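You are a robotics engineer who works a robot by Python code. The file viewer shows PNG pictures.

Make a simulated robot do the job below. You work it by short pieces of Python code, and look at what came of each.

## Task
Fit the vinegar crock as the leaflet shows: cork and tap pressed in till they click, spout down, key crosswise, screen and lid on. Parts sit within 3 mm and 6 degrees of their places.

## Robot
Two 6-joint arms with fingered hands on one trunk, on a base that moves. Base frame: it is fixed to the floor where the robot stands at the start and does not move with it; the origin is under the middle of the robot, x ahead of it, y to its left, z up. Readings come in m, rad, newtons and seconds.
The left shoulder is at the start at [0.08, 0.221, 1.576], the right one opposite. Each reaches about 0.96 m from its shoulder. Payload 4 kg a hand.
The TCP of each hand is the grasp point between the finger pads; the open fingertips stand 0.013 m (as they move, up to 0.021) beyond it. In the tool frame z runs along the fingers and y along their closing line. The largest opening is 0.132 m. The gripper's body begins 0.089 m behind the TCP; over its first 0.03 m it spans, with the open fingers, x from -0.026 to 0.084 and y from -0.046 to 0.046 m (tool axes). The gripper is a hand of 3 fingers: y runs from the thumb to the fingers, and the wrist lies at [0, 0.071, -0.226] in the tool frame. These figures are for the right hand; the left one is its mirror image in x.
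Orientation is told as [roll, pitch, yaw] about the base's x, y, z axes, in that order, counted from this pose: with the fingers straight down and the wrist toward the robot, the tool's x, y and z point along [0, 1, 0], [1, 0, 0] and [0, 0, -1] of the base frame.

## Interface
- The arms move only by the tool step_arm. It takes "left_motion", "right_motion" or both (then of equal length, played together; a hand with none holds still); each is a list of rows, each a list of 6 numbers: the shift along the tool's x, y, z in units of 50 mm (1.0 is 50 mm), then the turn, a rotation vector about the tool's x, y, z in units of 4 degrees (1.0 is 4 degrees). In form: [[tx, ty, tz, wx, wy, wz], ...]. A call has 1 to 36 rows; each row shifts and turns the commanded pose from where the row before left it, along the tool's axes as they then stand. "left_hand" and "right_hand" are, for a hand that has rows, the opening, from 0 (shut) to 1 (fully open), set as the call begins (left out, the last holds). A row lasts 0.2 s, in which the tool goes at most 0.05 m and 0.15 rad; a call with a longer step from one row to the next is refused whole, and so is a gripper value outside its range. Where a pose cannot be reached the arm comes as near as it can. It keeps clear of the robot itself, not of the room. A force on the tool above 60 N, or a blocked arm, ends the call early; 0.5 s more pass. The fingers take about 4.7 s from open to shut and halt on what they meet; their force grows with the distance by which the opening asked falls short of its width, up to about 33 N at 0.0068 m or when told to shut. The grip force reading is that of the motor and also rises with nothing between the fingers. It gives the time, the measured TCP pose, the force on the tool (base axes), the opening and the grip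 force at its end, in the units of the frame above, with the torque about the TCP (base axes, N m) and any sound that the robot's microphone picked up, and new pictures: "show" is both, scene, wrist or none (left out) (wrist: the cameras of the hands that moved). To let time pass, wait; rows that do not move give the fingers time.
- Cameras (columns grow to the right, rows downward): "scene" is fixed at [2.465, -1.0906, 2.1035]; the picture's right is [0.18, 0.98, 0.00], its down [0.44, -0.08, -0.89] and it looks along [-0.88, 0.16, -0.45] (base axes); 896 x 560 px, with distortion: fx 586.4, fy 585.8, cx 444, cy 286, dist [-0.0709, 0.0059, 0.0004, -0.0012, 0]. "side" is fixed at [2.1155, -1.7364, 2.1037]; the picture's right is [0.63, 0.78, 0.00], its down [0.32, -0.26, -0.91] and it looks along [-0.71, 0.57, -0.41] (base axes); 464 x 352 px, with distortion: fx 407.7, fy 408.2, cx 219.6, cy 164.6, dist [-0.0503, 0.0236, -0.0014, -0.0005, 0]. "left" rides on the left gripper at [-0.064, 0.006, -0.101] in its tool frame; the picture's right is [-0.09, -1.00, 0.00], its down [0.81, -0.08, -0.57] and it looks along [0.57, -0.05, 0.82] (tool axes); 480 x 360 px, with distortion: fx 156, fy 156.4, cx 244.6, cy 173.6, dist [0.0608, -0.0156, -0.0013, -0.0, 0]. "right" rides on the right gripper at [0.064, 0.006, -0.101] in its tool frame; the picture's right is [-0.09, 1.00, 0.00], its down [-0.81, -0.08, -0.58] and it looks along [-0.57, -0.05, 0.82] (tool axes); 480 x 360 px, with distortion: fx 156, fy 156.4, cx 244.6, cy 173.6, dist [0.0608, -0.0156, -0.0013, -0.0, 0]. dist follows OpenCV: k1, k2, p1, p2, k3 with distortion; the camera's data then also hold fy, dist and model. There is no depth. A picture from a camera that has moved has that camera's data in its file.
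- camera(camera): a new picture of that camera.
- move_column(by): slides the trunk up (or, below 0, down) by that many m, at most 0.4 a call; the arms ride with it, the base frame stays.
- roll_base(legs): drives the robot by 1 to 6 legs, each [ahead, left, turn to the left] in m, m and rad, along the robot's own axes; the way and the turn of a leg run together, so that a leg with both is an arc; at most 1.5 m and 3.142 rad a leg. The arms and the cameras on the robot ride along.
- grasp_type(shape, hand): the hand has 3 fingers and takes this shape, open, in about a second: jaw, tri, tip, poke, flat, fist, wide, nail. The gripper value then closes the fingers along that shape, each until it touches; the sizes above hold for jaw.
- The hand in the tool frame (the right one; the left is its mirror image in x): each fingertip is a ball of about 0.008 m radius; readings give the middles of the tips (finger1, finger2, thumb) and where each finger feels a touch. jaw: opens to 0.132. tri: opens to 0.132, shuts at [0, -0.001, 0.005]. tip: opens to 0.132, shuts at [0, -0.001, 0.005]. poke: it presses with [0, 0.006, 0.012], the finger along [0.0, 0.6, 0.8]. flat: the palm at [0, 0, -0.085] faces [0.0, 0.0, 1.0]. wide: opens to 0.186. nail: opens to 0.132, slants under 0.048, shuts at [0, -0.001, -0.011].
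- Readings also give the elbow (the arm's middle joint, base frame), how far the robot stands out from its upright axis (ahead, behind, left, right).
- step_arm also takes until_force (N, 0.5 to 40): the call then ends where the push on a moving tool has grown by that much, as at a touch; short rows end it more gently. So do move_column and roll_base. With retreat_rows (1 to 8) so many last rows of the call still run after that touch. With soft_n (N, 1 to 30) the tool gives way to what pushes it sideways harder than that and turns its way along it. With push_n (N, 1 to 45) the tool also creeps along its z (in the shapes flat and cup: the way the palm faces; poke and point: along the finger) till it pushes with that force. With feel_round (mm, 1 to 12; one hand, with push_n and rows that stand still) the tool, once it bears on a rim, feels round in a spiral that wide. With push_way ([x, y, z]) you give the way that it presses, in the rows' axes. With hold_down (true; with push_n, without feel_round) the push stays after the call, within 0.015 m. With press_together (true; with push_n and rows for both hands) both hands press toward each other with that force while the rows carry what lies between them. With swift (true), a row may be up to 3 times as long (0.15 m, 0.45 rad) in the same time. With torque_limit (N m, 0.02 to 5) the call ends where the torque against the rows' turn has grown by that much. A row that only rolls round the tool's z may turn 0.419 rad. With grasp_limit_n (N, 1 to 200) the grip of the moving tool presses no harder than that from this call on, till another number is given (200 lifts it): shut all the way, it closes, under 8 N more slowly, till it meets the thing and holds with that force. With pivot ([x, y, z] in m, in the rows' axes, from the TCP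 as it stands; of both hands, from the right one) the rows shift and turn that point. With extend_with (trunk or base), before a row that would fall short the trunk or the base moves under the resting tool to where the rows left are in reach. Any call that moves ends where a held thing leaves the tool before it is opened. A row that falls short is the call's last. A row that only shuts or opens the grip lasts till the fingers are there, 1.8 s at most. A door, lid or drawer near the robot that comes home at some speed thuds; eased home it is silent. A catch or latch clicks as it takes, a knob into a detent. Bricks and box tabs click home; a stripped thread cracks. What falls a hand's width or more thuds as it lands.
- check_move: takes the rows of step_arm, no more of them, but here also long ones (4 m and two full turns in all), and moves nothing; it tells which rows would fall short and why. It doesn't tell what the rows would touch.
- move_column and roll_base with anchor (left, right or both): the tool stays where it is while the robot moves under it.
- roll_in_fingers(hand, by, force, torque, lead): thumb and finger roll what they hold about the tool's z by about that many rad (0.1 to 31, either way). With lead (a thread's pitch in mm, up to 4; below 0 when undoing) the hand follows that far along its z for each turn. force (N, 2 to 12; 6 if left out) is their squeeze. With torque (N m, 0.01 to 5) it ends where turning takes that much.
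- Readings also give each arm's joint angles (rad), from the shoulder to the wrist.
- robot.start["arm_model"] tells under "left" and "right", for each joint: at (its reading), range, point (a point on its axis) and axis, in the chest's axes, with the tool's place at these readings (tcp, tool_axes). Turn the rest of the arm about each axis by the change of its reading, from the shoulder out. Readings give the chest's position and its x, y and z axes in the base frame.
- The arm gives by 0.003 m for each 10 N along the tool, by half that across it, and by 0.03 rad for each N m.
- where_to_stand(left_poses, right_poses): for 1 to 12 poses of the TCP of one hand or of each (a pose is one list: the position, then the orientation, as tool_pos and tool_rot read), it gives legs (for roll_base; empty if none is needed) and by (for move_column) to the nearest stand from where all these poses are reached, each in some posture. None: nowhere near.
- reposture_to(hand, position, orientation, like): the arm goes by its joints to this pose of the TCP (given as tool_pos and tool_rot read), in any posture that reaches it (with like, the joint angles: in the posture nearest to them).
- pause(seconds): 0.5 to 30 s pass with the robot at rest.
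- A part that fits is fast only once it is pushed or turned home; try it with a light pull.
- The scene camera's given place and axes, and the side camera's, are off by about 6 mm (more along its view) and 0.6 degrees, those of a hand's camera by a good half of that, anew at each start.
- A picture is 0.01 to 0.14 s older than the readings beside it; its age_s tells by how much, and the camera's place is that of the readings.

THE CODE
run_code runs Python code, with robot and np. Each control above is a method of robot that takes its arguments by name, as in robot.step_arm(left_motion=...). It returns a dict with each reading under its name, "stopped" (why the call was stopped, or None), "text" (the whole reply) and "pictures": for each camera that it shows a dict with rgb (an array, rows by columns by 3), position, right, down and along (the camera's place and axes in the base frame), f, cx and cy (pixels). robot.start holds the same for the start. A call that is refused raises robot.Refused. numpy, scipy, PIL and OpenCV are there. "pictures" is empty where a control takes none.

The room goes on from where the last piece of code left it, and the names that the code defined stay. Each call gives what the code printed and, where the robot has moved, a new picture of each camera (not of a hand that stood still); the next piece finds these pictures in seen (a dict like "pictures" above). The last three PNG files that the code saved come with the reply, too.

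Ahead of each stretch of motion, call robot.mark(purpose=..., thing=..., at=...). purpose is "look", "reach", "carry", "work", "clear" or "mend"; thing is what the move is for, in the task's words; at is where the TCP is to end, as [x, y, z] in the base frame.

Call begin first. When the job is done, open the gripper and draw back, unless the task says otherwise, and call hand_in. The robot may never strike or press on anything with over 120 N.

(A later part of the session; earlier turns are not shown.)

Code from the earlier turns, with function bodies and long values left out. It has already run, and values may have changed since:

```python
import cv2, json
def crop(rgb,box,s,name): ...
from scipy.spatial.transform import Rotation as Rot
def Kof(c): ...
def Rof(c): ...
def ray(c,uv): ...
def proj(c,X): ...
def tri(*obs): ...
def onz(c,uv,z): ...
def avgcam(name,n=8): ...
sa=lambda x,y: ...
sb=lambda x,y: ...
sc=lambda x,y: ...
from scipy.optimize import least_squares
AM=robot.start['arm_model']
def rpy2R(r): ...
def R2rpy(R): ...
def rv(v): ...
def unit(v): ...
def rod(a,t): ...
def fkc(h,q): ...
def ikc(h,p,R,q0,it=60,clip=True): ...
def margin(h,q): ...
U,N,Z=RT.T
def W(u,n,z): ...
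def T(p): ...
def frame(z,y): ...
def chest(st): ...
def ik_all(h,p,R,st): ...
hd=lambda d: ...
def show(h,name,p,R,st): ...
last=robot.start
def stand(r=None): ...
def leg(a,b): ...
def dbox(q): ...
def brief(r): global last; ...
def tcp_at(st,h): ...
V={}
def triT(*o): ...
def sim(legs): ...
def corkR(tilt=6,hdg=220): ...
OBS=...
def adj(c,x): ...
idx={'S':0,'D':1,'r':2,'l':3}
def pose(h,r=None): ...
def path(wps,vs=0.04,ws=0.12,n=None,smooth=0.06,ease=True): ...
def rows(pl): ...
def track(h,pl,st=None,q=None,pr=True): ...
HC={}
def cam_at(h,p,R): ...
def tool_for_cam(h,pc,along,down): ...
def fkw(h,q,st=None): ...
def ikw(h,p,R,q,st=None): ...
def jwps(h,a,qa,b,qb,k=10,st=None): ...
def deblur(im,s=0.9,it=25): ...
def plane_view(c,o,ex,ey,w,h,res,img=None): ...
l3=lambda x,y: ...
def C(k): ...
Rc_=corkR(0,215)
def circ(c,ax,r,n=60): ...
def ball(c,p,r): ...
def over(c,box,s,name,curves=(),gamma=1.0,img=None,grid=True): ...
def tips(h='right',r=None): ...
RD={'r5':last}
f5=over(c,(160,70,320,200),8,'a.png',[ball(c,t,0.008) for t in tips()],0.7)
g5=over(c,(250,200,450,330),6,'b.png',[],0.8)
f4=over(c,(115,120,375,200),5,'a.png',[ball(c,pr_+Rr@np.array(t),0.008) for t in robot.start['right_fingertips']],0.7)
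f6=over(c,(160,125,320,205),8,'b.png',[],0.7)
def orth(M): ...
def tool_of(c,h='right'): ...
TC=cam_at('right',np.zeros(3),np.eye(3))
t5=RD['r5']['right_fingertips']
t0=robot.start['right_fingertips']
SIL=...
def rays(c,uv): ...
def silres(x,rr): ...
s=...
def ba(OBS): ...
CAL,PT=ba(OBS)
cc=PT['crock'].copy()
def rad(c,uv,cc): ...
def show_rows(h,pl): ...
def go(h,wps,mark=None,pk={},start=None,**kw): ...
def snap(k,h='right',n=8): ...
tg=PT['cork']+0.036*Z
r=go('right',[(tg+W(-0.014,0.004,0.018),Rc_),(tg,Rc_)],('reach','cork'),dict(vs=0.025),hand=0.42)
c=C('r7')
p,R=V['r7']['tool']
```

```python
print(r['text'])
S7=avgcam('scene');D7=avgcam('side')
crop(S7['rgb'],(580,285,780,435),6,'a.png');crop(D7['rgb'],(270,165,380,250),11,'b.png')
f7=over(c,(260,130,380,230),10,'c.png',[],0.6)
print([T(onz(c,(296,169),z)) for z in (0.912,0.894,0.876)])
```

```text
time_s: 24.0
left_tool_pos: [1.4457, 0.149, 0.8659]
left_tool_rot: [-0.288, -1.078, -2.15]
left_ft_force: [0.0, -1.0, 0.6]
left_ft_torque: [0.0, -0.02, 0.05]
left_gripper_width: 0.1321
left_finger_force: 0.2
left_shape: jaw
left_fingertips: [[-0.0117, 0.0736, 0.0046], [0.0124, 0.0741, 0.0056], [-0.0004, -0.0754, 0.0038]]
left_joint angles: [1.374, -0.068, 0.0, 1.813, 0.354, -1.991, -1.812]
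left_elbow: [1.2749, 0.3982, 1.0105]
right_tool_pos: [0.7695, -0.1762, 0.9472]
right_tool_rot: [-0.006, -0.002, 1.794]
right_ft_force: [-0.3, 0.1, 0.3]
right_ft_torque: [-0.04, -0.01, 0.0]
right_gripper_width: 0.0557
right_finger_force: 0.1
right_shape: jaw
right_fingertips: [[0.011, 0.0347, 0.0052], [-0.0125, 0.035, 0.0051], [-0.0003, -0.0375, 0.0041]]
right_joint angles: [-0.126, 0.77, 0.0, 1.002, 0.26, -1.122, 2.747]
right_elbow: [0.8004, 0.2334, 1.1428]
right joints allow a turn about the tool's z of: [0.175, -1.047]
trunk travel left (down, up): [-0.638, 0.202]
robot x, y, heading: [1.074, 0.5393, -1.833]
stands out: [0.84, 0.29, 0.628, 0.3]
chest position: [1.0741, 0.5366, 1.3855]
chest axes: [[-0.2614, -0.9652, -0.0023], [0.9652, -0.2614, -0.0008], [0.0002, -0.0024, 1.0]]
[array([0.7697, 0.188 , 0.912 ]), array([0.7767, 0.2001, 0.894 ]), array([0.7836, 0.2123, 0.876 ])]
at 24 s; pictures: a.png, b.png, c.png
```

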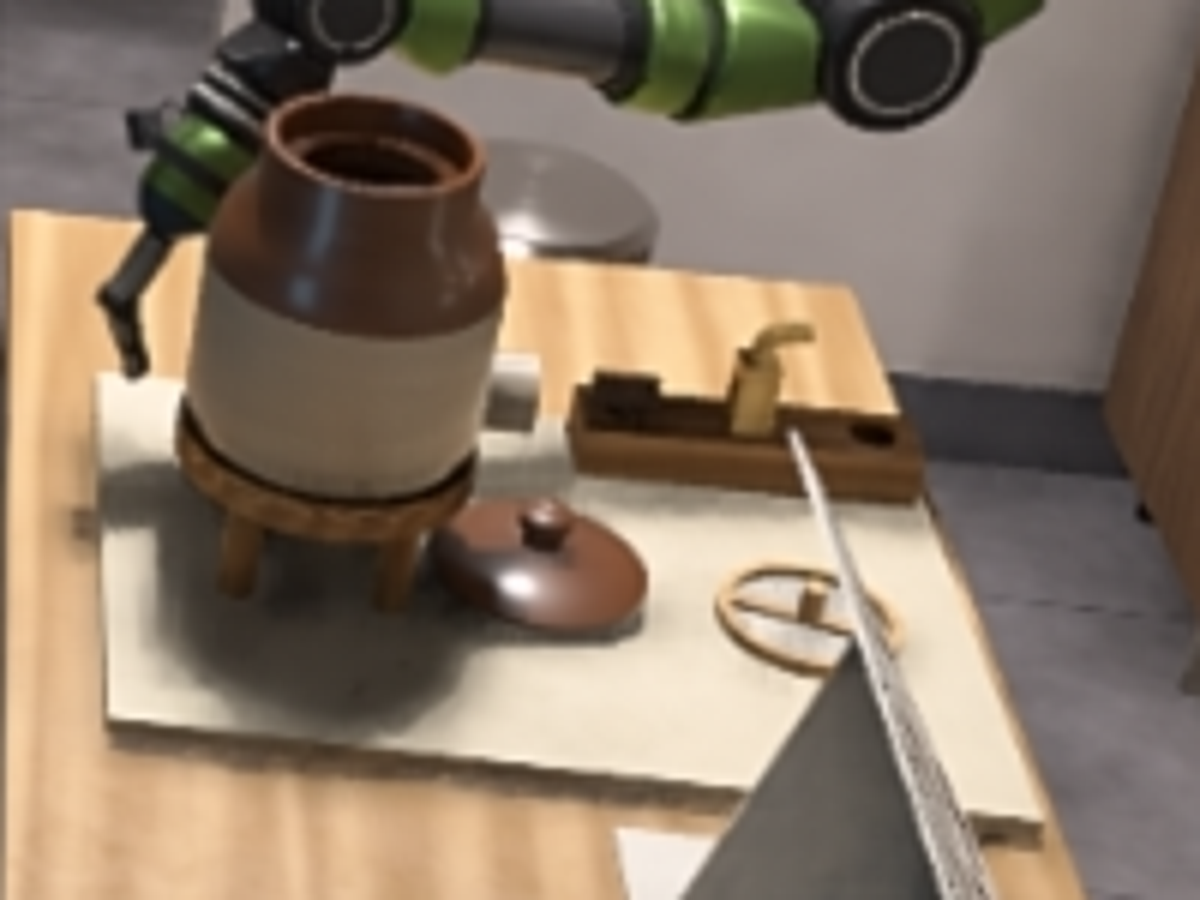

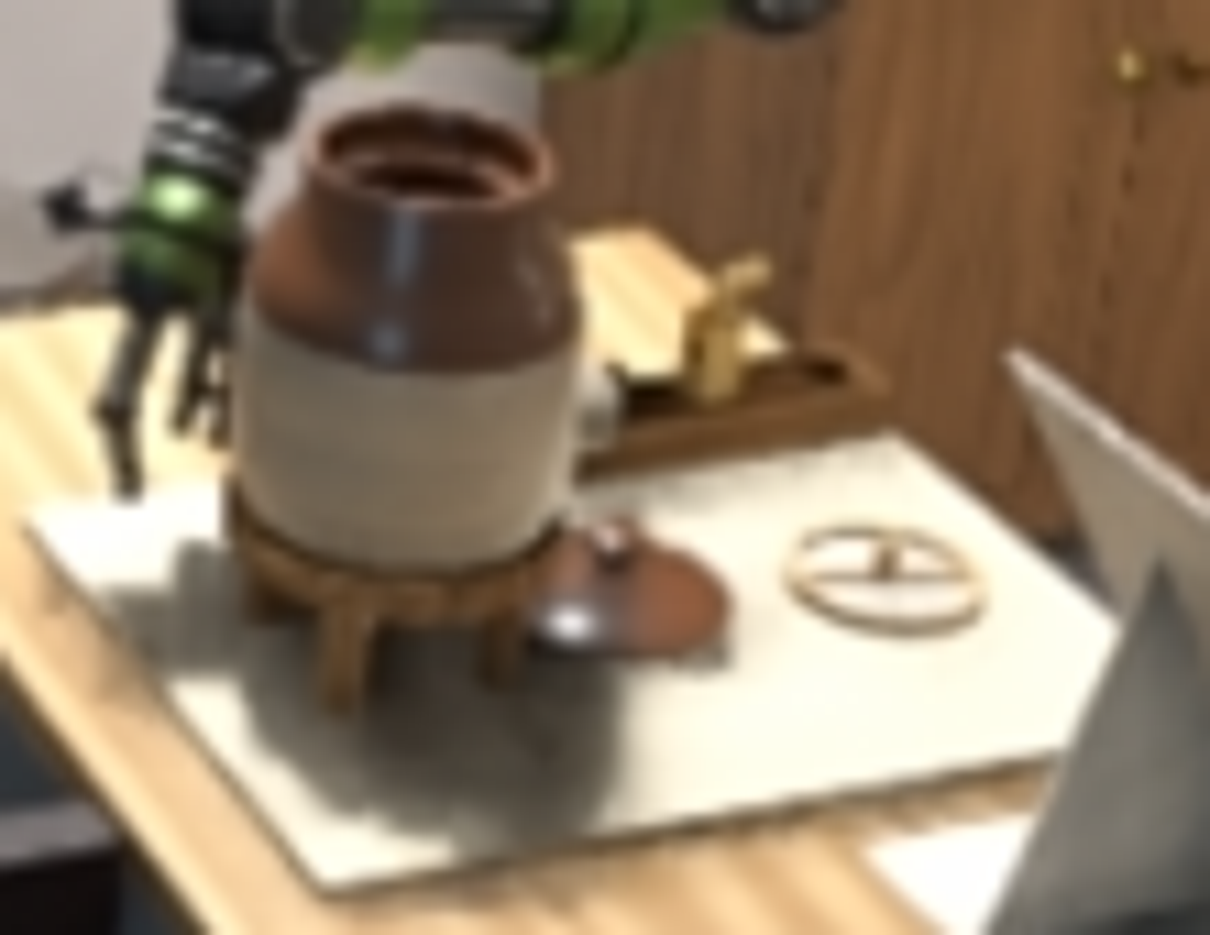

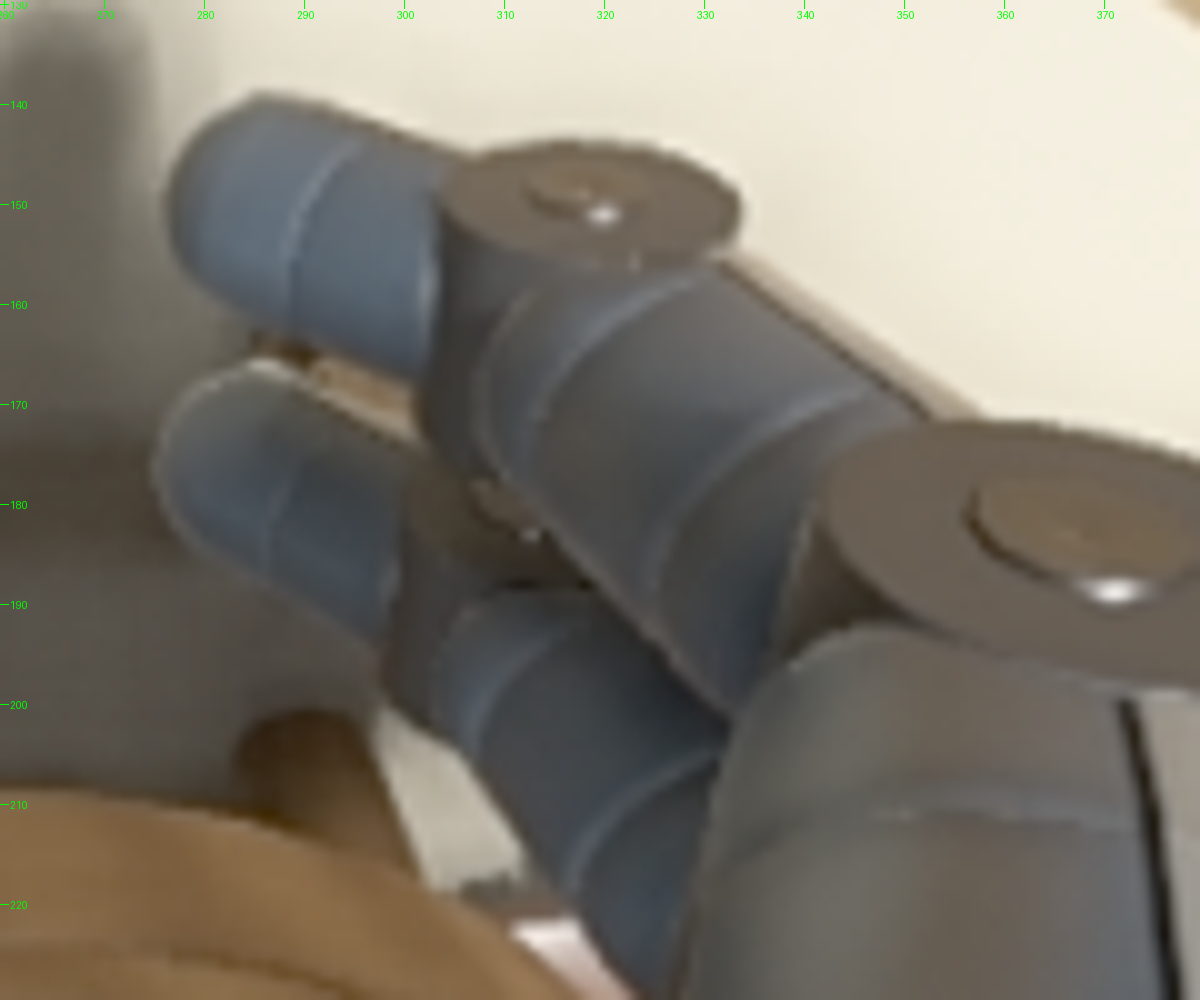

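```python
tc=adj(TC,CAL[2])
def onplane(c,uv,p,n):
    o,d=ray(c,uv);return o+d*((np.array(p)-o)@n)/(d@np.array(n))
ex=np.array([1.,0,0])
print(onplane(tc,(368,184),[0.025,0,0],ex),onplane(tc,(318,149),[0.023,0,0],ex),onplane(tc,(104,226),[0.012,0,0],ex),onplane(tc,(172,184),[0.0,0,0],ex))
print(np.linalg.norm(onplane(tc,(341,179),[0.024,0,0],ex)-onplane(tc,(368,184),[0.024,0,0],ex)),np.linalg.norm(onplane(tc,(83,243),[0.011,0,0],ex)-onplane(tc,(106,227),[0.011,0,0],ex)))
def handballs(w):
    B=[]
    def cap(a,b,r1,r2,n=5):
        for t in np.linspace(0,1,n): B.append(np.r_[np.array(a)*(1-t)+np.array(b)*t,r1*(1-t)+r2*t])
    ky=0.052+0.3*min(w,0.07)
    for x in (0.0135,-0.0135):
        cap([x,0.033,-0.092],[x,ky,-0.04],0.012,0.0135);cap([x,ky,-0.04],[x*0.9,w/2+0.008,0.005],0.012,0.008)
    cap([0,-0.033,-0.092],[0,-ky,-0.045],0.013,0.0145);cap([0,-ky,-0.045],[0,-w/2-0.009,0.004],0.012,0.008)
    for z in (-0.105,-0.125): cap([0,-0.02,z],[0,0.02,z],0.029,0.029)
    cap([0,0.005,-0.145],[0,0.071,-0.226],0.035,0.05)
    B.append([0.068,0.006,-0.11,0.02]);return np.array(B)
def crock_r(z): return np.interp(z,[0.87,0.935,0.94,0.975,0.98,1.07,1.09,1.11,1.125,1.16,1.161],[0.07,0.07,0.088,0.088,0.084,0.084,0.081,0.068,0.06,0.06,0])
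def clear(p,R,w):
    B=handballs(w);X=p+B[:,:3]@R.T;zs=np.linspace(0.876,1.16,100);rr=crock_r(zs);rho=np.linalg.norm(X[:,:2]-cc[:2],axis=1)
    d=np.sqrt(np.maximum(rho[:,None]-rr,0)**2+(X[:,2:3]-zs)**2).min(1)-B[:,3];return round(d.min(),4),np.round(B[d.argmin(),:3],3)
print(clear(*pose('right'),0.055))
for hdg in (190,200,210,220):
  for tilt in (0,10,20,30):
    R=corkR(tilt,hdg);p=W(0.775,0.205,0.91);q,e=ikw('right',p,R,last['right_joint angles']);print(hdg,tilt,clear(p,R,0.05),np.round(q,2),round(e,4))
```

```text
[ 0.025   0.0508 -0.0521] [ 0.023   0.0463 -0.0192] [ 0.012  -0.0556 -0.0526] [ 0.     -0.0472 -0.0101]
0.008318388684002542 0.008104277102298201
(np.float64(0.017), array([ 0.   ,  0.005, -0.145]))
190 0 (np.float64(-0.0053), array([ 0.   ,  0.005, -0.145])) [-0.21  0.53  0.    1.31 -0.11 -1.16  3.  ] 0.0963
190 10 (np.float64(0.0159), array([ 0.   , -0.02 , -0.105])) [-0.14  0.51  0.    1.33  0.08 -1.13  3.  ] 0.0893
190 20 (np.float64(0.0255), array([ 0.  , -0.05, -0.02])) [-0.07  0.5   0.    1.32  0.28 -1.11  3.  ] 0.08
190 30 (np.float64(0.0289), array([ 0.   , -0.042, -0.008])) [-0.    0.49  0.    1.28  0.49 -1.07  3.  ] 0.0665
200 0 (np.float64(-0.0058), array([ 0.   , -0.02 , -0.125])) [-0.19  0.52  0.    1.33  0.03 -1.15  3.  ] 0.0314
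200 10 (np.float64(0.0121), array([ 0.   , -0.02 , -0.105])) [-0.12  0.52  0.    1.31  0.22 -1.15  3.  ] 0.0241
200 20 (np.float64(0.0178), array([ 0.  , -0.05, -0.02])) [-0.05  0.54  0.    1.26  0.42 -1.14  3.  ] 0.0152
200 30 (np.float64(0.0213), array([ 0.  , -0.05, -0.02])) [ 0.01  0.55  0.    1.18  0.61 -1.14  3.  ] 0.0028
210 0 (np.float64(-0.0092), array([ 0.   , -0.02 , -0.125])) [-0.16  0.52  0.    1.32  0.16 -1.16  2.9 ] 0.0
210 10 (np.float64(0.0024), array([ 0.   , -0.067, -0.045])) [-0.1   0.55  0.    1.26  0.35 -1.19  2.88] 0.0
210 20 (np.float64(0.0089), array([ 0.   , -0.059, -0.033])) [-0.04  0.59  0.    1.17  0.53 -1.2   2.85] 0.0
210 30 (np.float64(0.0139), array([ 0.  , -0.05, -0.02])) [ 0.02  0.63  0.    1.05  0.71 -1.21  2.82] 0.0
220 0 (np.float64(-0.0132), array([ 0.   , -0.067, -0.045])) [-0.14  0.53  0.    1.3   0.29 -1.2   2.7 ] 0.0
220 10 (np.float64(-0.0092), array([ 0.   , -0.067, -0.045])) [-0.08  0.58  0.    1.2   0.46 -1.24  2.69] 0.0
220 20 (np.float64(-0.0017), array([ 0.   , -0.067, -0.045])) [-0.03  0.64  0.    1.07  0.62 -1.26  2.67] 0.0
220 30 (np.float64(0.0041), array([ 0.   , -0.059, -0.033])) [ 0.02  0.72  0.    0.89  0.79 -1.28  2.63] 0.0001
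at 24 s; pictures: none, as the robot has not moved
```

```python
def handballs(w):
    B=[]
    def cap(a,b,r1,r2,n=5):
        for t in np.linspace(0,1,n): B.append(np.r_[np.array(a)*(1-t)+np.array(b)*t,r1*(1-t)+r2*t])
    ky=0.045+0.2*min(w,0.07)
    for x in (0.0135,-0.0135):
        cap([x,0.033,-0.092],[x,ky,-0.05],0.012,0.0125);cap([x,ky,-0.05],[x,w/2+0.02,-0.017],0.011,0.01);cap([x,w/2+0.02,-0.017],[x*0.9,w/2+0.008,0.005],0.01,0.008)
    cap([0,-0.033,-0.092],[0,-ky-.002,-0.05],0.013,0.0135);cap([0,-ky-.002,-0.05],[0,-w/2-.02,-0.015],0.012,0.011);cap([0,-w/2-.02,-0.015],[0,-w/2-0.009,0.004],0.011,0.008)
    for z in (-0.105,-0.125): cap([0,-0.02,z],[0,0.02,z],0.029,0.029)
    cap([0,0.005,-0.145],[0,0.071,-0.226],0.035,0.05)
    B.append([0.068,0.006,-0.11,0.02]);return np.array(B)
Rc_=corkR(10,208);tg=W(0.765,0.2,0.952);print(clear(tg,Rc_,0.055))
show_rows('right',path([pose('right'),(tg,Rc_)]))
r=go('right',[(W(0.765,0.162,0.954),corkR(6,212)),(tg,Rc_)],('reach','cork'),dict(vs=0.025))
snap('r8');c=C('r8');p,R=V['r8']['tool']
f8=over(c,(180,115,310,215),10,'b.png',[ball(c,p+R@np.array(t),0.008) for t in last['right_fingertips']],0.7)
```

```text
(np.float64(0.0136), array([ 0.   , -0.048, -0.015]))
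4 rows; max err 0.0000 min margin 0.07 max dq [0.02 0.08 0.   0.14 0.02 0.07 0.07] q end [-0.08  0.58  0.    1.34  0.32 -1.28  2.93]
stopped: None t 25.3 stand [  0.791   0.905 -82.82    1.385]
left T [1.282  0.6845 0.866 ] F [ 1.  -0.1  0.3] M [-0.04 -0.01 -0.04] w 0.1321 g 0.1 q [1.374, -0.068, 0.0, 1.812, 0.354, -1.991, -1.812]
right T [0.7663 0.2011 0.9542] F [-0.2  0.5 -0.6] M [-0.04  0.02  0.02] w 0.0558 g 0.2 q [-0.087, 0.557, 0.0, 1.391, 0.316, -1.295, 2.943]
right joints allow a turn about the tool's z of [0.0, -1.745]
pose cam-vs-reading [0.001  0.0009 0.0013] mean [0.7668 0.2016 0.9549]
at 25 s; pictures: scene, right, side, b.png
```

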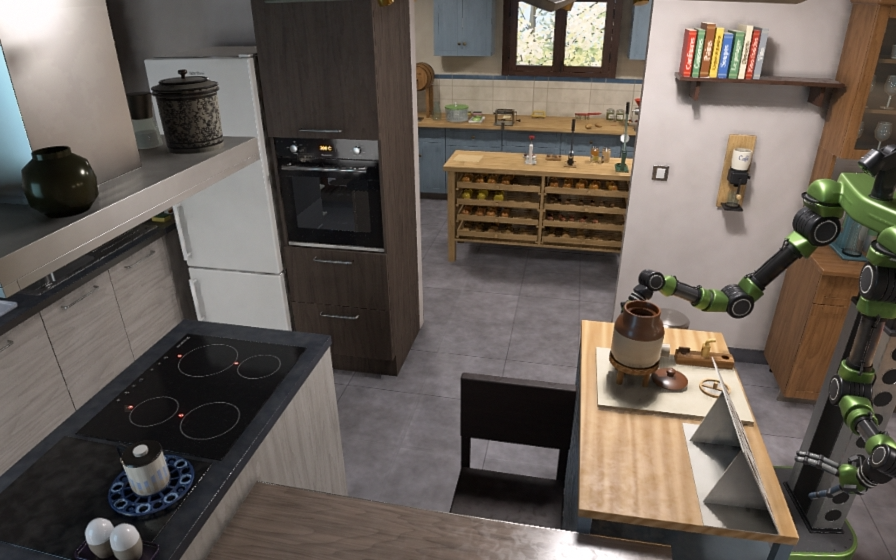

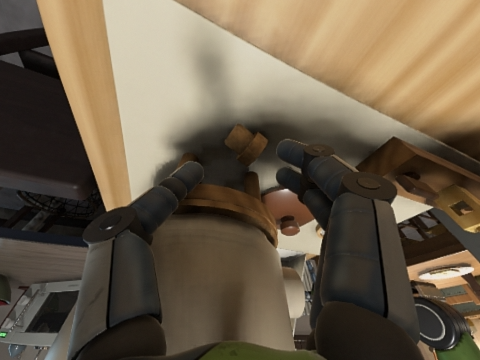

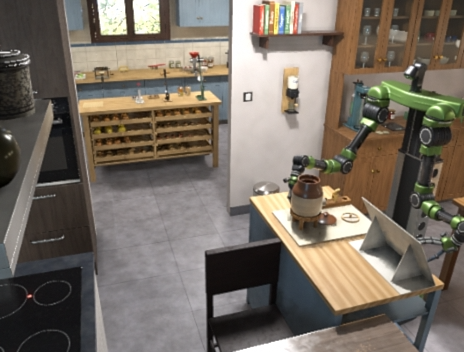

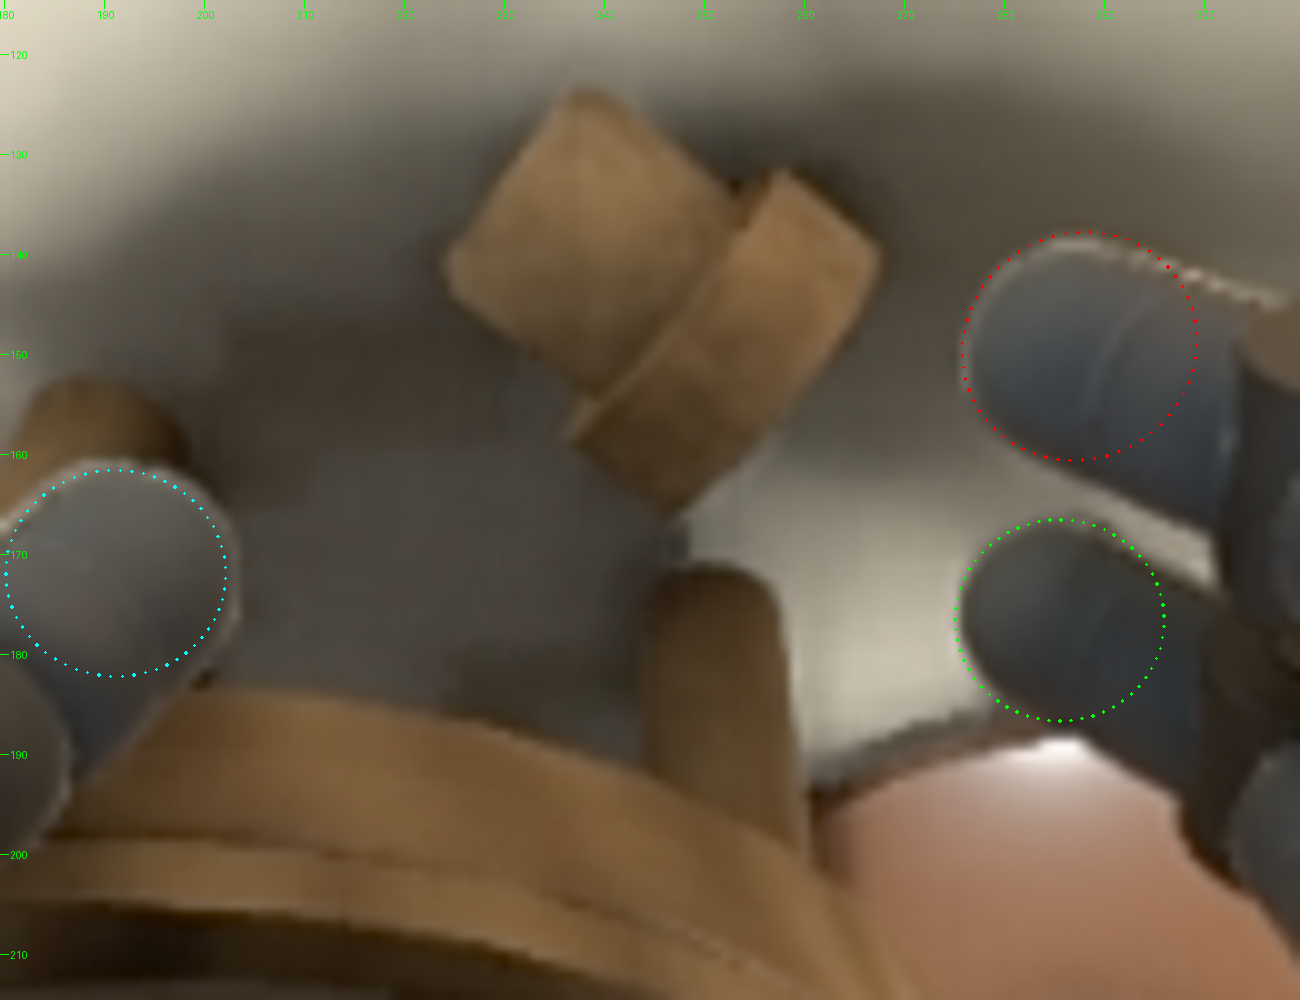

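```python
from scipy.spatial import ConvexHull
def hulld(c,X,uv):
    h=ConvexHull(proj(c,X));return (np.array(uv)@h.equations[:,:2].T+h.equations[:,2]).max(1)
def frus(p,a,l,r1,r2,n=48): return np.vstack([circ(p,a,r1,n),circ(p+a*l,a,r2,n)])
c2=avgcam('right');print('diff',np.abs(c2['rgb']-V['r8']['rgb'])[115:175,215:275].mean())
OBS['matc1'].append(('r7',(238,25.5)))
ZM=0.8755
sh=[f8(*p) for p in [(572,92),(540,135),(500,190),(465,238),(443,260),(610,93),(680,143),(735,183),(460,300),(530,350),(585,394)]]
hh_=[f8(*p) for p in [(780,170),(755,186),(565,432),(820,196),(870,238),(600,465),(655,512),(880,260),(850,325),(800,395),(750,455),(690,508)]]
top6=[f6(*p) for p in [(248,275),(270,228),(345,206),(420,225),(468,275),(470,340),(430,382),(375,394),(320,378)]]
bot6=[f6(*p) for p in [(310,180),(380,153),(440,172),(472,215)]]
def corkm(x):
    u,n,az,rh,hh,r1,r2,ls=x[:8];t=np.arctan2(rh-r2,ls);a=hd(az)*np.cos(t)-Z*np.sin(t)
    pu=W(u,n,ZM+rh*np.cos(t));return pu,a
def f(x):
    u,n,az,rh,hh,r1,r2,ls=x[:8];pu,a=corkm(x);c=C('r8');p0=W(x[8],x[9],ZM+hh+ls)
    return np.r_[hulld(c,frus(pu,a,ls,r1,r2),sh),hulld(c,frus(pu,-a,hh,rh,rh),hh_),hulld(C('r6'),circ(p0,Z,rh),top6),hulld(C('r6'),frus(p0,-Z,hh,rh,rh),bot6)]
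s=least_squares(f,[0.78,0.21,250,0.0185,0.014,0.014,0.013,0.024,0.781,0.127],x_scale=[.01,.01,10]+[.01]*7);print(s.x,np.round(s.fun,1));pu,ca=corkm(s.x);print(T(pu),T(ca));CK=s.x
over(C('r8'),(180,115,310,215),10,'b.png',[frus(pu,ca,CK[7],CK[5],CK[6]),frus(pu,-ca,CK[4],CK[3],CK[3])],0.7)
g8=over(C('r8'),(250,120,480,330),5.5,'a.png',[circ(PT['boss'],N,0.025),circ(PT['lid'],Z,0.012)],0.7)
```

```text
diff 1.7972337962962963
[  0.7811   0.2137 256.818    0.019    0.0157   0.0145   0.0127   0.0203
   0.783    0.1302] [ 0.1 -0.1 -0.2 -0.2  0.4  0.1  0.1  0.   0.9 -0.3 -0.3 -0.5 -1.2 -0.7
  0.1  0.2 -0.3 -0.  -0.4 -0.2 -0.1  0.  -0.2  0.5  0.3 -0.8 -0.5 -0.1
  0.   0.2  0.4  0.1 -0.4  0.9  1.1  0. ]
[0.7811 0.2137 0.8937] [-0.2178 -0.93   -0.2962]
at 25 s; pictures: b.png, a.png
```

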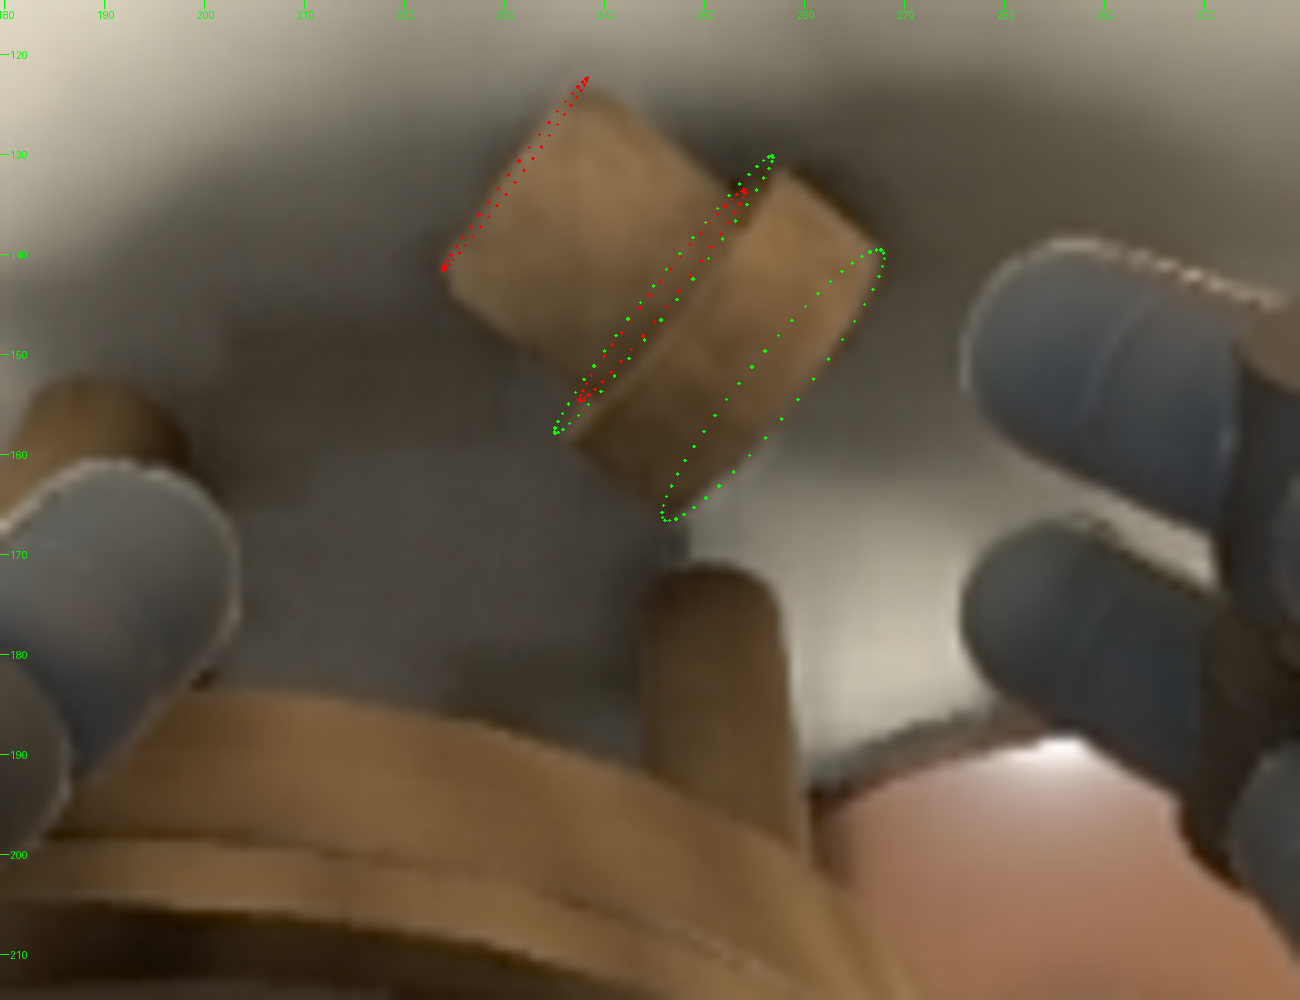

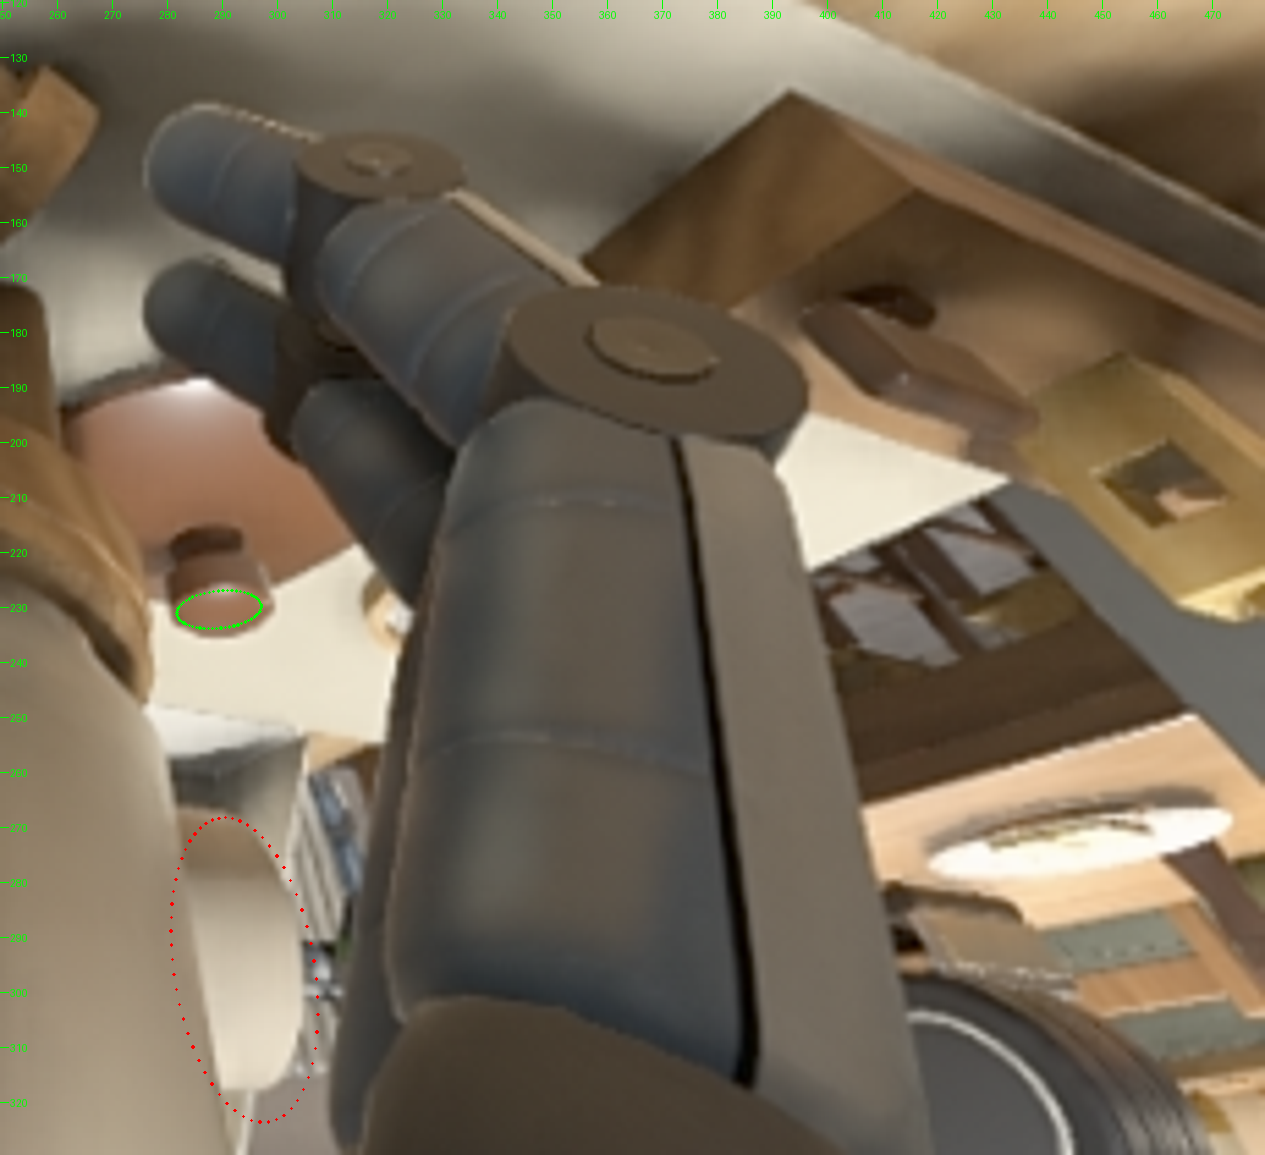

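```python
OBS['matc3'].append(('r8',g8(1012,481)));OBS['lid'].append(('r8',g8(219,610)))
h7=over(V['r7'],(218,10,258,45),10,'c.png')
rim=[f8(*p) for p in [(780,172),(745,222),(700,282),(650,346),(600,405)]]
def cdist(c,X,uv):
    P_=proj(c,X);a=P_[:-1];b=P_[1:];out=[]
    for q in np.array(uv):
        t=np.clip(((q-a)*(b-a)).sum(1)/((b-a)**2).sum(1),0,1);d=np.linalg.norm(a+t[:,None]*(b-a)-q,axis=1);i=d.argmin();e=b[i]-a[i];v=q-a[i];out.append(d[i]*np.sign(e[0]*v[1]-e[1]*v[0]))
    return np.array(out)
def f(x):
    u,n,az,rh,hh,r1,r2,ls=x[:8];pu,a=corkm(x);c=C('r8')
    return np.r_[hulld(c,frus(pu,a,ls,r1,r2),sh),hulld(c,frus(pu,-a,hh,rh,rh),hh_),cdist(c,circ(pu,a,rh),rim)]
s=least_squares(f,[0.782,0.2165,257,0.018,0.0125,0.014,0.013,0.024],x_scale=[.01,.01,10]+[.01]*5);print(s.x,np.round(s.fun,1));pu,ca=corkm(s.x);print(T(pu),T(ca));CK=s.x
over(C('r8'),(180,115,310,215),10,'b.png',[frus(pu,ca,CK[7],CK[5],CK[6]),frus(pu,-ca,CK[4],CK[3],CK[3])],0.7)
def RA(yh,pitch,tilt):
    y=hd(yh)*np.cos(np.radians(pitch))+Z*np.sin(np.radians(pitch));return frame(-Z+y*(y@Z),y)@rv([0,-np.radians(tilt),0])
pm=pu+ca*(CK[7]-CK[4])/2;print(T(pm))
for zc in (1.385,1.5,1.56):
 for yh in (77,87):
  for tilt in (30,40,50):
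    R=RA(yh,7,tilt);p=pm+0.002*Z-R[:,2]*0.0045;q,e=ikw('right',p,R,last['right_joint angles'],stand()[:3]+(zc,));print(zc,yh,tilt,clear(p,R,0.06)[0],np.round(q,2),round(e,4),'cam z',round((p+R@[0.084,0,-0.089])[2],3))
```

```text
[  0.7818   0.2165 257.3843   0.0195   0.0125   0.0145   0.0126   0.0233] [-0.  -0.1 -0.1 -0.1  0.6  0.4  0.3  0.2  0.9 -0.1 -0.5  0.4  0.9  1.5
 -0.5 -0.5 -0.5 -0.1 -0.2  0.1  0.1  0.1 -0.1  0.2 -0.8 -1.2 -1.1 -0.3]
[0.7818 0.2165 0.8942] [-0.2096 -0.9364 -0.2816]
[0.7807 0.2114 0.8927]
1.385 77 30 0.0168 [-0.05  0.48  0.    1.33  0.15 -1.09  3.  ] 0.2343 cam z 0.933
1.385 77 40 0.0204 [ 0.01  0.42  0.    1.35  0.33 -0.99  3.  ] 0.225 cam z 0.912
1.385 77 50 0.022 [ 0.06  0.37  0.    1.34  0.54 -0.88  3.  ] 0.2046 cam z 0.89
1.385 87 30 0.0232 [-0.03  0.5   0.    1.27  0.3  -1.09  3.  ] 0.1658 cam z 0.933
1.385 87 40 0.0264 [ 0.03  0.46  0.    1.26  0.49 -1.02  3.  ] 0.1525 cam z 0.912
1.385 87 50 0.0285 [ 0.08  0.43  0.    1.22  0.7  -0.95  3.  ] 0.1301 cam z 0.89
1.5 77 30 0.0168 [-0.05  0.48  0.    0.98  0.2  -0.74  3.  ] 0.2099 cam z 0.933
1.5 77 40 0.0204 [ 0.    0.43  0.    0.98  0.46 -0.65  3.  ] 0.1654 cam z 0.912
1.5 77 50 0.022 [ 0.05  0.4   0.    0.92  0.8  -0.57  3.  ] 0.0951 cam z 0.89
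1.5 87 30 0.0232 [-0.03  0.52  0.    0.9   0.39 -0.75  3.  ] 0.1186 cam z 0.933
1.5 87 40 0.0264 [ 0.02  0.5   0.    0.85  0.67 -0.7   3.  ] 0.0688 cam z 0.912
1.5 87 50 0.0285 [ 0.07  0.51  0.    0.74  0.99 -0.68  3.  ] 0.0011 cam z 0.89
1.56 77 30 0.0168 [-0.05  0.57  0.    0.64  0.29 -0.5   3.  ] 0.1764 cam z 0.933
1.56 77 40 0.0204 [-0.    0.53  0.    0.61  0.71 -0.42  3.  ] 0.0757 cam z 0.912
1.56 77 50 0.022 [ 0.04  0.56  0.    0.45  1.33 -0.41  2.72] 0.0001 cam z 0.89
1.56 87 30 0.0232 [-0.04  0.64  0.    0.47  0.58 -0.49  3.  ] 0.0456 cam z 0.933
1.56 87 40 0.0264 [ 0.02  0.74  0.    0.21  1.17 -0.44  2.63] 0.0012 cam z 0.912
1.56 87 50 0.0285 [ 0.07  0.78  0.    0.05  1.59 -0.51  2.29] 0.0155 cam z 0.89
at 25 s; pictures: c.png, b.png
```

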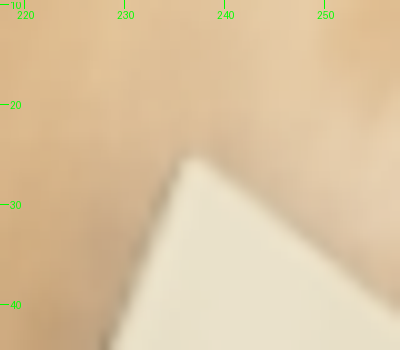

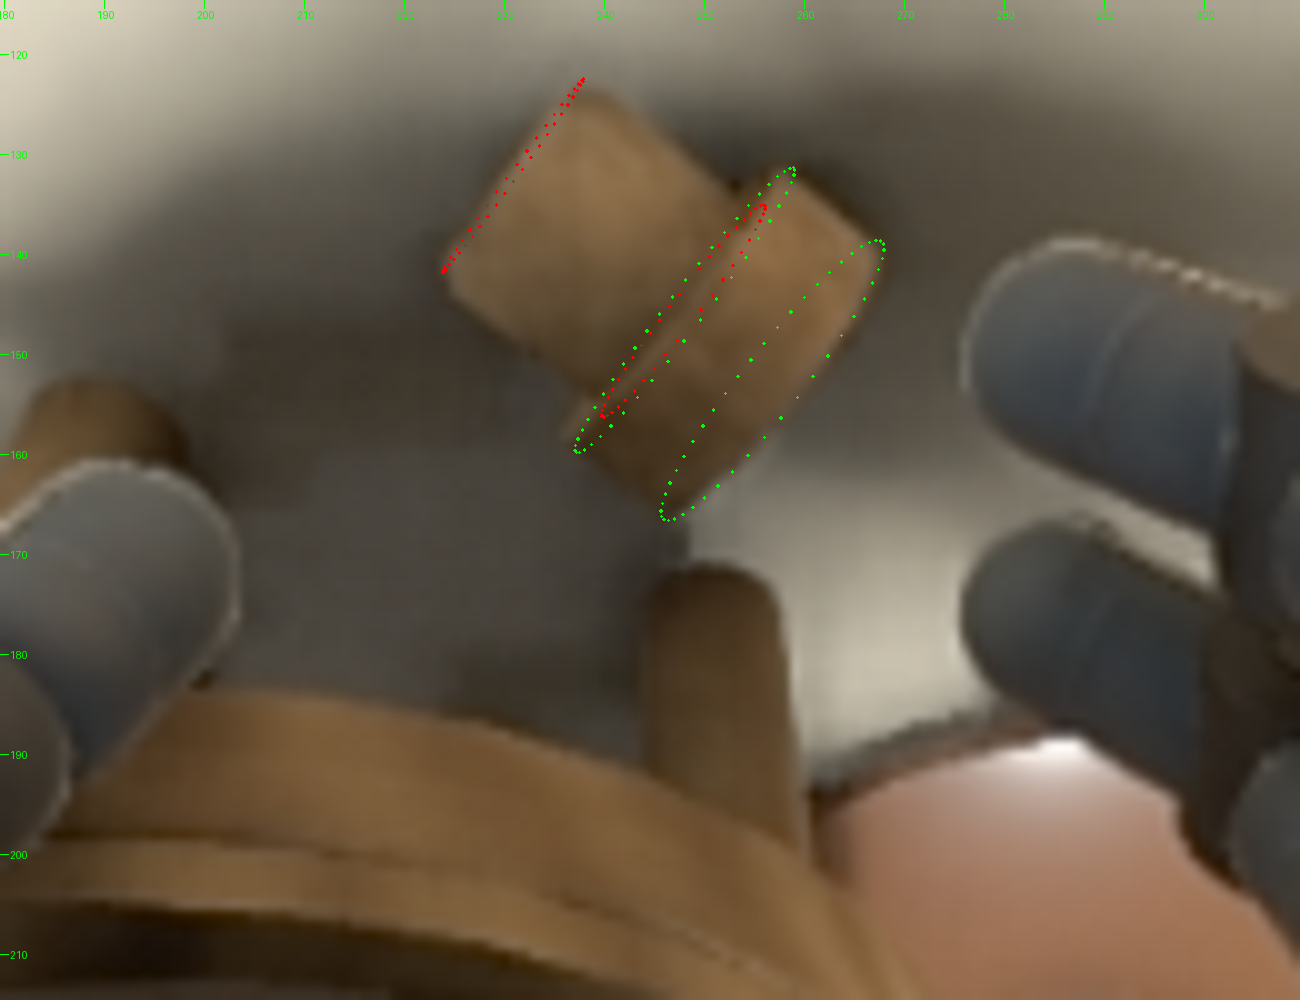

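```python
OBS['matc1'][-1]=('r7',h7(190,152))
def RP(az,pitch,roll=0):
    z=hd(az)*np.cos(np.radians(pitch))-Z*np.sin(np.radians(pitch));return rod(hd(az),np.radians(roll))@frame(z,hd(az-90))
def best(h,p,R,st):
    o=[]
    c,Rc=chest(st);w=Rc.T@(p+R@np.array([0,0.071,-0.226])-c)-AM[h]['pt'][1];a=-np.arctan2(w[1],w[0])
    for q5,q7 in ((0.5,2),(1.5,0),(-1,2.5),(0,0),(-1,-1.5)):
        q,e=ikc(h,Rc.T@(p-c),Rc.T@R,[a,0.5,0,1.2,q5,-1,q7],40);o.append((round(e,3),np.round(q,2).tolist()))
        if e<1e-3:break
    return min(o)
PS={'A':(pm,RA(82,7,38)),'lay':(W(0.74,0.18,0.893),RA(122,7,38)),'D':(W(0.735,0.19,0.895),RP(297,27)),'cork ins':(W(0.887,0.33,1.004),RP(270,12)),'cork pre':(W(0.887,0.39,1.004),RP(270,12)),
'tap pick':(W(0.742,0.465,0.94),RP(270,110)),'tap up':(W(0.742,0.465,1.0),RP(270,110)),'tap ins':(W(0.887,0.36,1.004),RP(270,20)),'tap pre':(W(0.887,0.42,1.004),RP(270,20)),
'key':(W(0.742,0.37,0.93),RP(270,90)),'key ins':(W(0.887,0.352,1.05),RP(360,90)),'screen':(W(0.905,0.485,0.9),RP(270,80)),'top':(W(0.888,0.203,1.2),RP(270,80))}
for st in [(0.95,0.905,-80,1.5),(0.95,0.905,-80,1.55),(1.02,0.905,-80,1.5)]:
    print(st)
    for k in PS: print('  ',k,best('right',*PS[k],st))
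```

```text
(0.95, 0.905, -80, 1.5)
   A (np.float64(0.015), [0.36, 0.43, 0.0, 0.95, 0.71, -0.86, 3.0])
   lay (np.float64(0.053), [0.4, 0.71, 0.0, 0.59, 0.83, -1.23, 2.4])
   D (np.float64(0.0), [0.52, 0.42, 0.0, 0.72, 1.24, -1.43, -0.09])
   cork ins (np.float64(0.0), [-0.11, -0.32, 0.0, 1.76, 1.47, -0.42, 0.18])
   cork pre (np.float64(0.0), [-0.2, -0.47, 0.0, 1.86, 1.59, -0.33, 0.06])
   tap pick (np.float64(0.03), [0.36, 0.08, 0.0, 1.67, 0.74, -2.01, 1.78])
   tap up (np.float64(0.079), [0.36, 0.11, 0.0, 1.82, 0.82, -2.01, 1.93])
   tap ins (np.float64(0.0), [-0.14, -0.39, 0.0, 1.9, 1.07, -0.46, 0.66])
   tap pre (np.float64(0.0), [-0.25, -0.54, 0.0, 1.99, 1.09, -0.34, 0.65])
   key (np.float64(0.0), [0.35, 0.13, 0.0, 1.62, 0.71, -1.82, 1.55])
   key ins (np.float64(0.299), [-0.05, 0.49, 0.0, 1.65, 0.43, -2.01, 0.57])
   screen (np.float64(0.0), [-0.15, -0.27, 0.0, 1.93, 0.63, -1.31, 1.77])
   top (np.float64(0.0), [0.04, 0.68, 0.0, 1.57, 0.71, -1.89, 2.0])
(0.95, 0.905, -80, 1.55)
   A (np.float64(0.0), [0.36, 0.53, 0.0, 0.64, 0.87, -0.7, 2.83])
   lay (np.float64(0.084), [0.4, 0.71, 0.0, 0.5, 0.81, -1.19, 2.37])
   D (np.float64(0.013), [0.52, 0.5, 0.0, 0.45, 1.27, -1.35, -0.26])
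   cork ins (np.float64(0.0), [-0.11, -0.28, 0.0, 1.58, 1.79, -0.43, -0.17])
   cork pre (np.float64(0.0), [-0.2, -0.42, 0.0, 1.68, 1.97, -0.36, -0.34])
   tap pick (np.float64(0.0), [0.35, 0.08, 0.0, 1.52, 0.69, -1.98, 1.68])
   tap up (np.float64(0.038), [0.36, 0.08, 0.0, 1.69, 0.75, -2.01, 1.81])
   tap ins (np.float64(0.0), [-0.14, -0.36, 0.0, 1.73, 1.36, -0.41, 0.34])
   tap pre (np.float64(0.0), [-0.25, -0.5, 0.0, 1.82, 1.48, -0.3, 0.24])
   key (np.float64(0.0), [0.35, 0.13, 0.0, 1.47, 0.69, -1.7, 1.46])
   key ins (np.float64(0.223), [-0.08, 0.44, 0.0, 1.49, 0.31, -2.01, 0.46])
   screen (np.float64(0.0), [-0.15, -0.25, 0.0, 1.77, 0.66, -1.19, 1.68])
   top (np.float64(0.0), [0.04, 0.62, 0.0, 1.53, 0.69, -1.81, 1.93])
(1.02, 0.905, -80, 1.5)
   A (np.float64(0.0), [0.49, 0.5, 0.0, 0.85, 0.79, -0.91, 2.89])
   lay (np.float64(0.069), [0.5, 0.74, 0.0, 0.56, 0.8, -1.32, 2.35])
   D (np.float64(0.0), [0.65, 0.6, 0.0, 0.41, 1.2, -1.49, -0.25])
   cork ins (np.float64(0.0), [0.17, -0.35, 0.0, 1.78, 1.48, -0.7, 0.12])
   cork pre (np.float64(0.0), [0.17, -0.5, 0.0, 1.88, 1.55, -0.69, 0.03])
   tap pick (np.float64(0.068), [0.52, 0.13, 0.0, 1.61, 0.68, -2.01, 1.63])
   tap up (np.float64(0.122), [0.53, 0.16, 0.0, 1.76, 0.78, -2.01, 1.78])
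   tap ins (np.float64(0.0), [0.17, -0.42, 0.0, 1.92, 1.25, -0.74, 0.42])
   tap pre (np.float64(0.0), [0.17, -0.58, 0.0, 2.01, 1.32, -0.72, 0.33])
   key (np.float64(0.0), [0.5, 0.17, 0.0, 1.56, 0.7, -1.91, 1.42])
   key ins (np.float64(0.357), [0.09, 0.45, 0.0, 1.8, 0.29, -2.01, 0.36])
   screen (np.float64(0.0), [0.1, -0.3, 0.0, 1.96, 0.69, -1.46, 1.57])
   top (np.float64(0.0), [0.17, 0.67, 0.0, 1.59, 0.77, -1.96, 1.93])
at 25 s; pictures: none, as the robot has not moved
```

```python
CAL,PT=ba(OBS);print({n:T(PT[n]) for n in ('matc1','cork','boss','crock','lid','screen')});ZM=PT['matc1'][2]
rim=[f8(*p) for p in [(780,172),(745,222),(700,282),(650,346),(600,405),(570,436)]]
def f(x):
    u,n,az,rh,hh,r1,r2,ls=x[:8];pu,a=corkm(x);c=C('r8')
    return np.r_[hulld(c,frus(pu,a,ls,r1,r2),sh),hulld(c,frus(pu,-a,hh,rh,rh),hh_),cdist(c,circ(pu,a,rh),rim)]
for az0 in (252,257,262):
    s=least_squares(f,[0.782,0.216,az0,0.018,0.0135,0.014,0.014,0.024],x_scale=[.01,.01,10]+[.01]*5);print(s.cost,s.x)
def corkf(x): 
    u,n,az,t,rh=x[:5];t=np.radians(t);return W(u,n,ZM+rh*np.cos(t)),hd(az)*np.cos(t)-Z*np.sin(t)
def f(x):
    rh,hh,r1,r2,ls=x[4:9];pu,a=corkf(x);c=C('r8');X=circ(pu,a,rh,120);vis=(X-pu)@(c['position']-pu)>-0.0004
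    Pp=proj(c,X[vis])
    return np.r_[hulld(c,frus(pu,a,ls,r1,r2),sh),hulld(c,frus(pu,-a,hh,rh,rh),hh_),[np.linalg.norm(Pp-q,axis=1).min() for q in np.array(rim)]]
s=least_squares(f,[0.782,0.216,257,10,0.018,0.0135,0.014,0.014,0.024],x_scale=[.01,.01,10,10]+[.01]*5);print(s.cost,s.x);CK=s.x;pu,ca=corkf(CK)
over(C('r8'),(210,115,280,175),16,'b.png',[frus(pu,ca,CK[8],CK[6],CK[7]),frus(pu,-ca,CK[5],CK[4],CK[4])],0.7)
for zc in (1.385,1.44,1.48):
  for tilt in (25,35,42):
   for yh in range(90,120,2):
    R=RA(yh,4,tilt);p=pm+0.002*Z-R[:,2]*0.0045;q,e=ikw('right',p,R,last['right_joint angles'],stand()[:3]+(zc,))
    if e<1e-3 and q[6]<2.96:
        l=T(R@[-0.012,0.046,0.001]);print(zc,tilt,yh,'line',round(np.degrees(np.arctan2(l[1],l[0]))),round(np.degrees(np.arcsin(l[2]/np.linalg.norm(l)))),clear(p,R,0.056)[0],np.round(q,2));break
```

```text
cost 339.05231661408584
[[ 0.0012 -0.0024  0.0048 -0.0004 -0.0049  0.005 ]
 [-0.0009  0.0014 -0.006   0.0044 -0.0014 -0.0049]
 [ 0.0042 -0.0034  0.0032 -0.0011 -0.0009 -0.0011]
 [-0.0011  0.002  -0.0014 -0.0044  0.0003 -0.0016]] [0.0082 0.0074 0.008 ]
{'matc1': array([0.7045, 0.0832, 0.8744]), 'cork': array([0.7816, 0.1272, 0.9122]), 'boss': array([0.8861, 0.3166, 1.0041]), 'crock': array([0.8874, 0.2028, 1.1587]), 'lid': array([0.8868, 0.3338, 0.9243]), 'screen': array([0.9049, 0.4852, 0.904 ])}
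1.449894534604775 [  0.7821   0.2145 256.9691   0.0192   0.0147   0.0143   0.0129   0.0214]
1.4498945346024639 [  0.7821   0.2145 256.9691   0.0192   0.0147   0.0143   0.0129   0.0214]
1.4498945346025394 [  0.7821   0.2145 256.9691   0.0192   0.0147   0.0143   0.0129   0.0214]
1.0815915606076099 [  0.7824   0.2149 257.6989  17.8685   0.019    0.0148   0.0142   0.0137
   0.0215]
1.385 25 116 line 102 9 0.0141 [-0.03  0.61  0.    1.09  0.55 -1.19  2.94]
1.385 35 114 line 101 11 0.0177 [ 0.03  0.63  0.    1.    0.72 -1.17  2.94]
1.385 42 112 line 100 13 0.019 [ 0.06  0.63  0.    0.94  0.83 -1.15  2.93]
1.44 25 112 line 98 9 0.0179 [-0.03  0.59  0.    0.96  0.55 -1.03  2.93]
1.44 35 108 line 95 11 0.0216 [ 0.03  0.6   0.    0.9   0.72 -1.    2.93]
1.44 42 104 line 92 13 0.0242 [ 0.06  0.58  0.    0.87  0.84 -0.97  2.94]
1.48 25 108 line 94 9 0.0213 [-0.03  0.59  0.    0.84  0.56 -0.89  2.93]
1.48 35 102 line 89 11 0.0254 [ 0.02  0.57  0.    0.81  0.73 -0.85  2.94]
1.48 42 98 line 86 13 0.028 [ 0.05  0.56  0.    0.79  0.86 -0.81  2.93]
at 25 s; pictures: b.png
```

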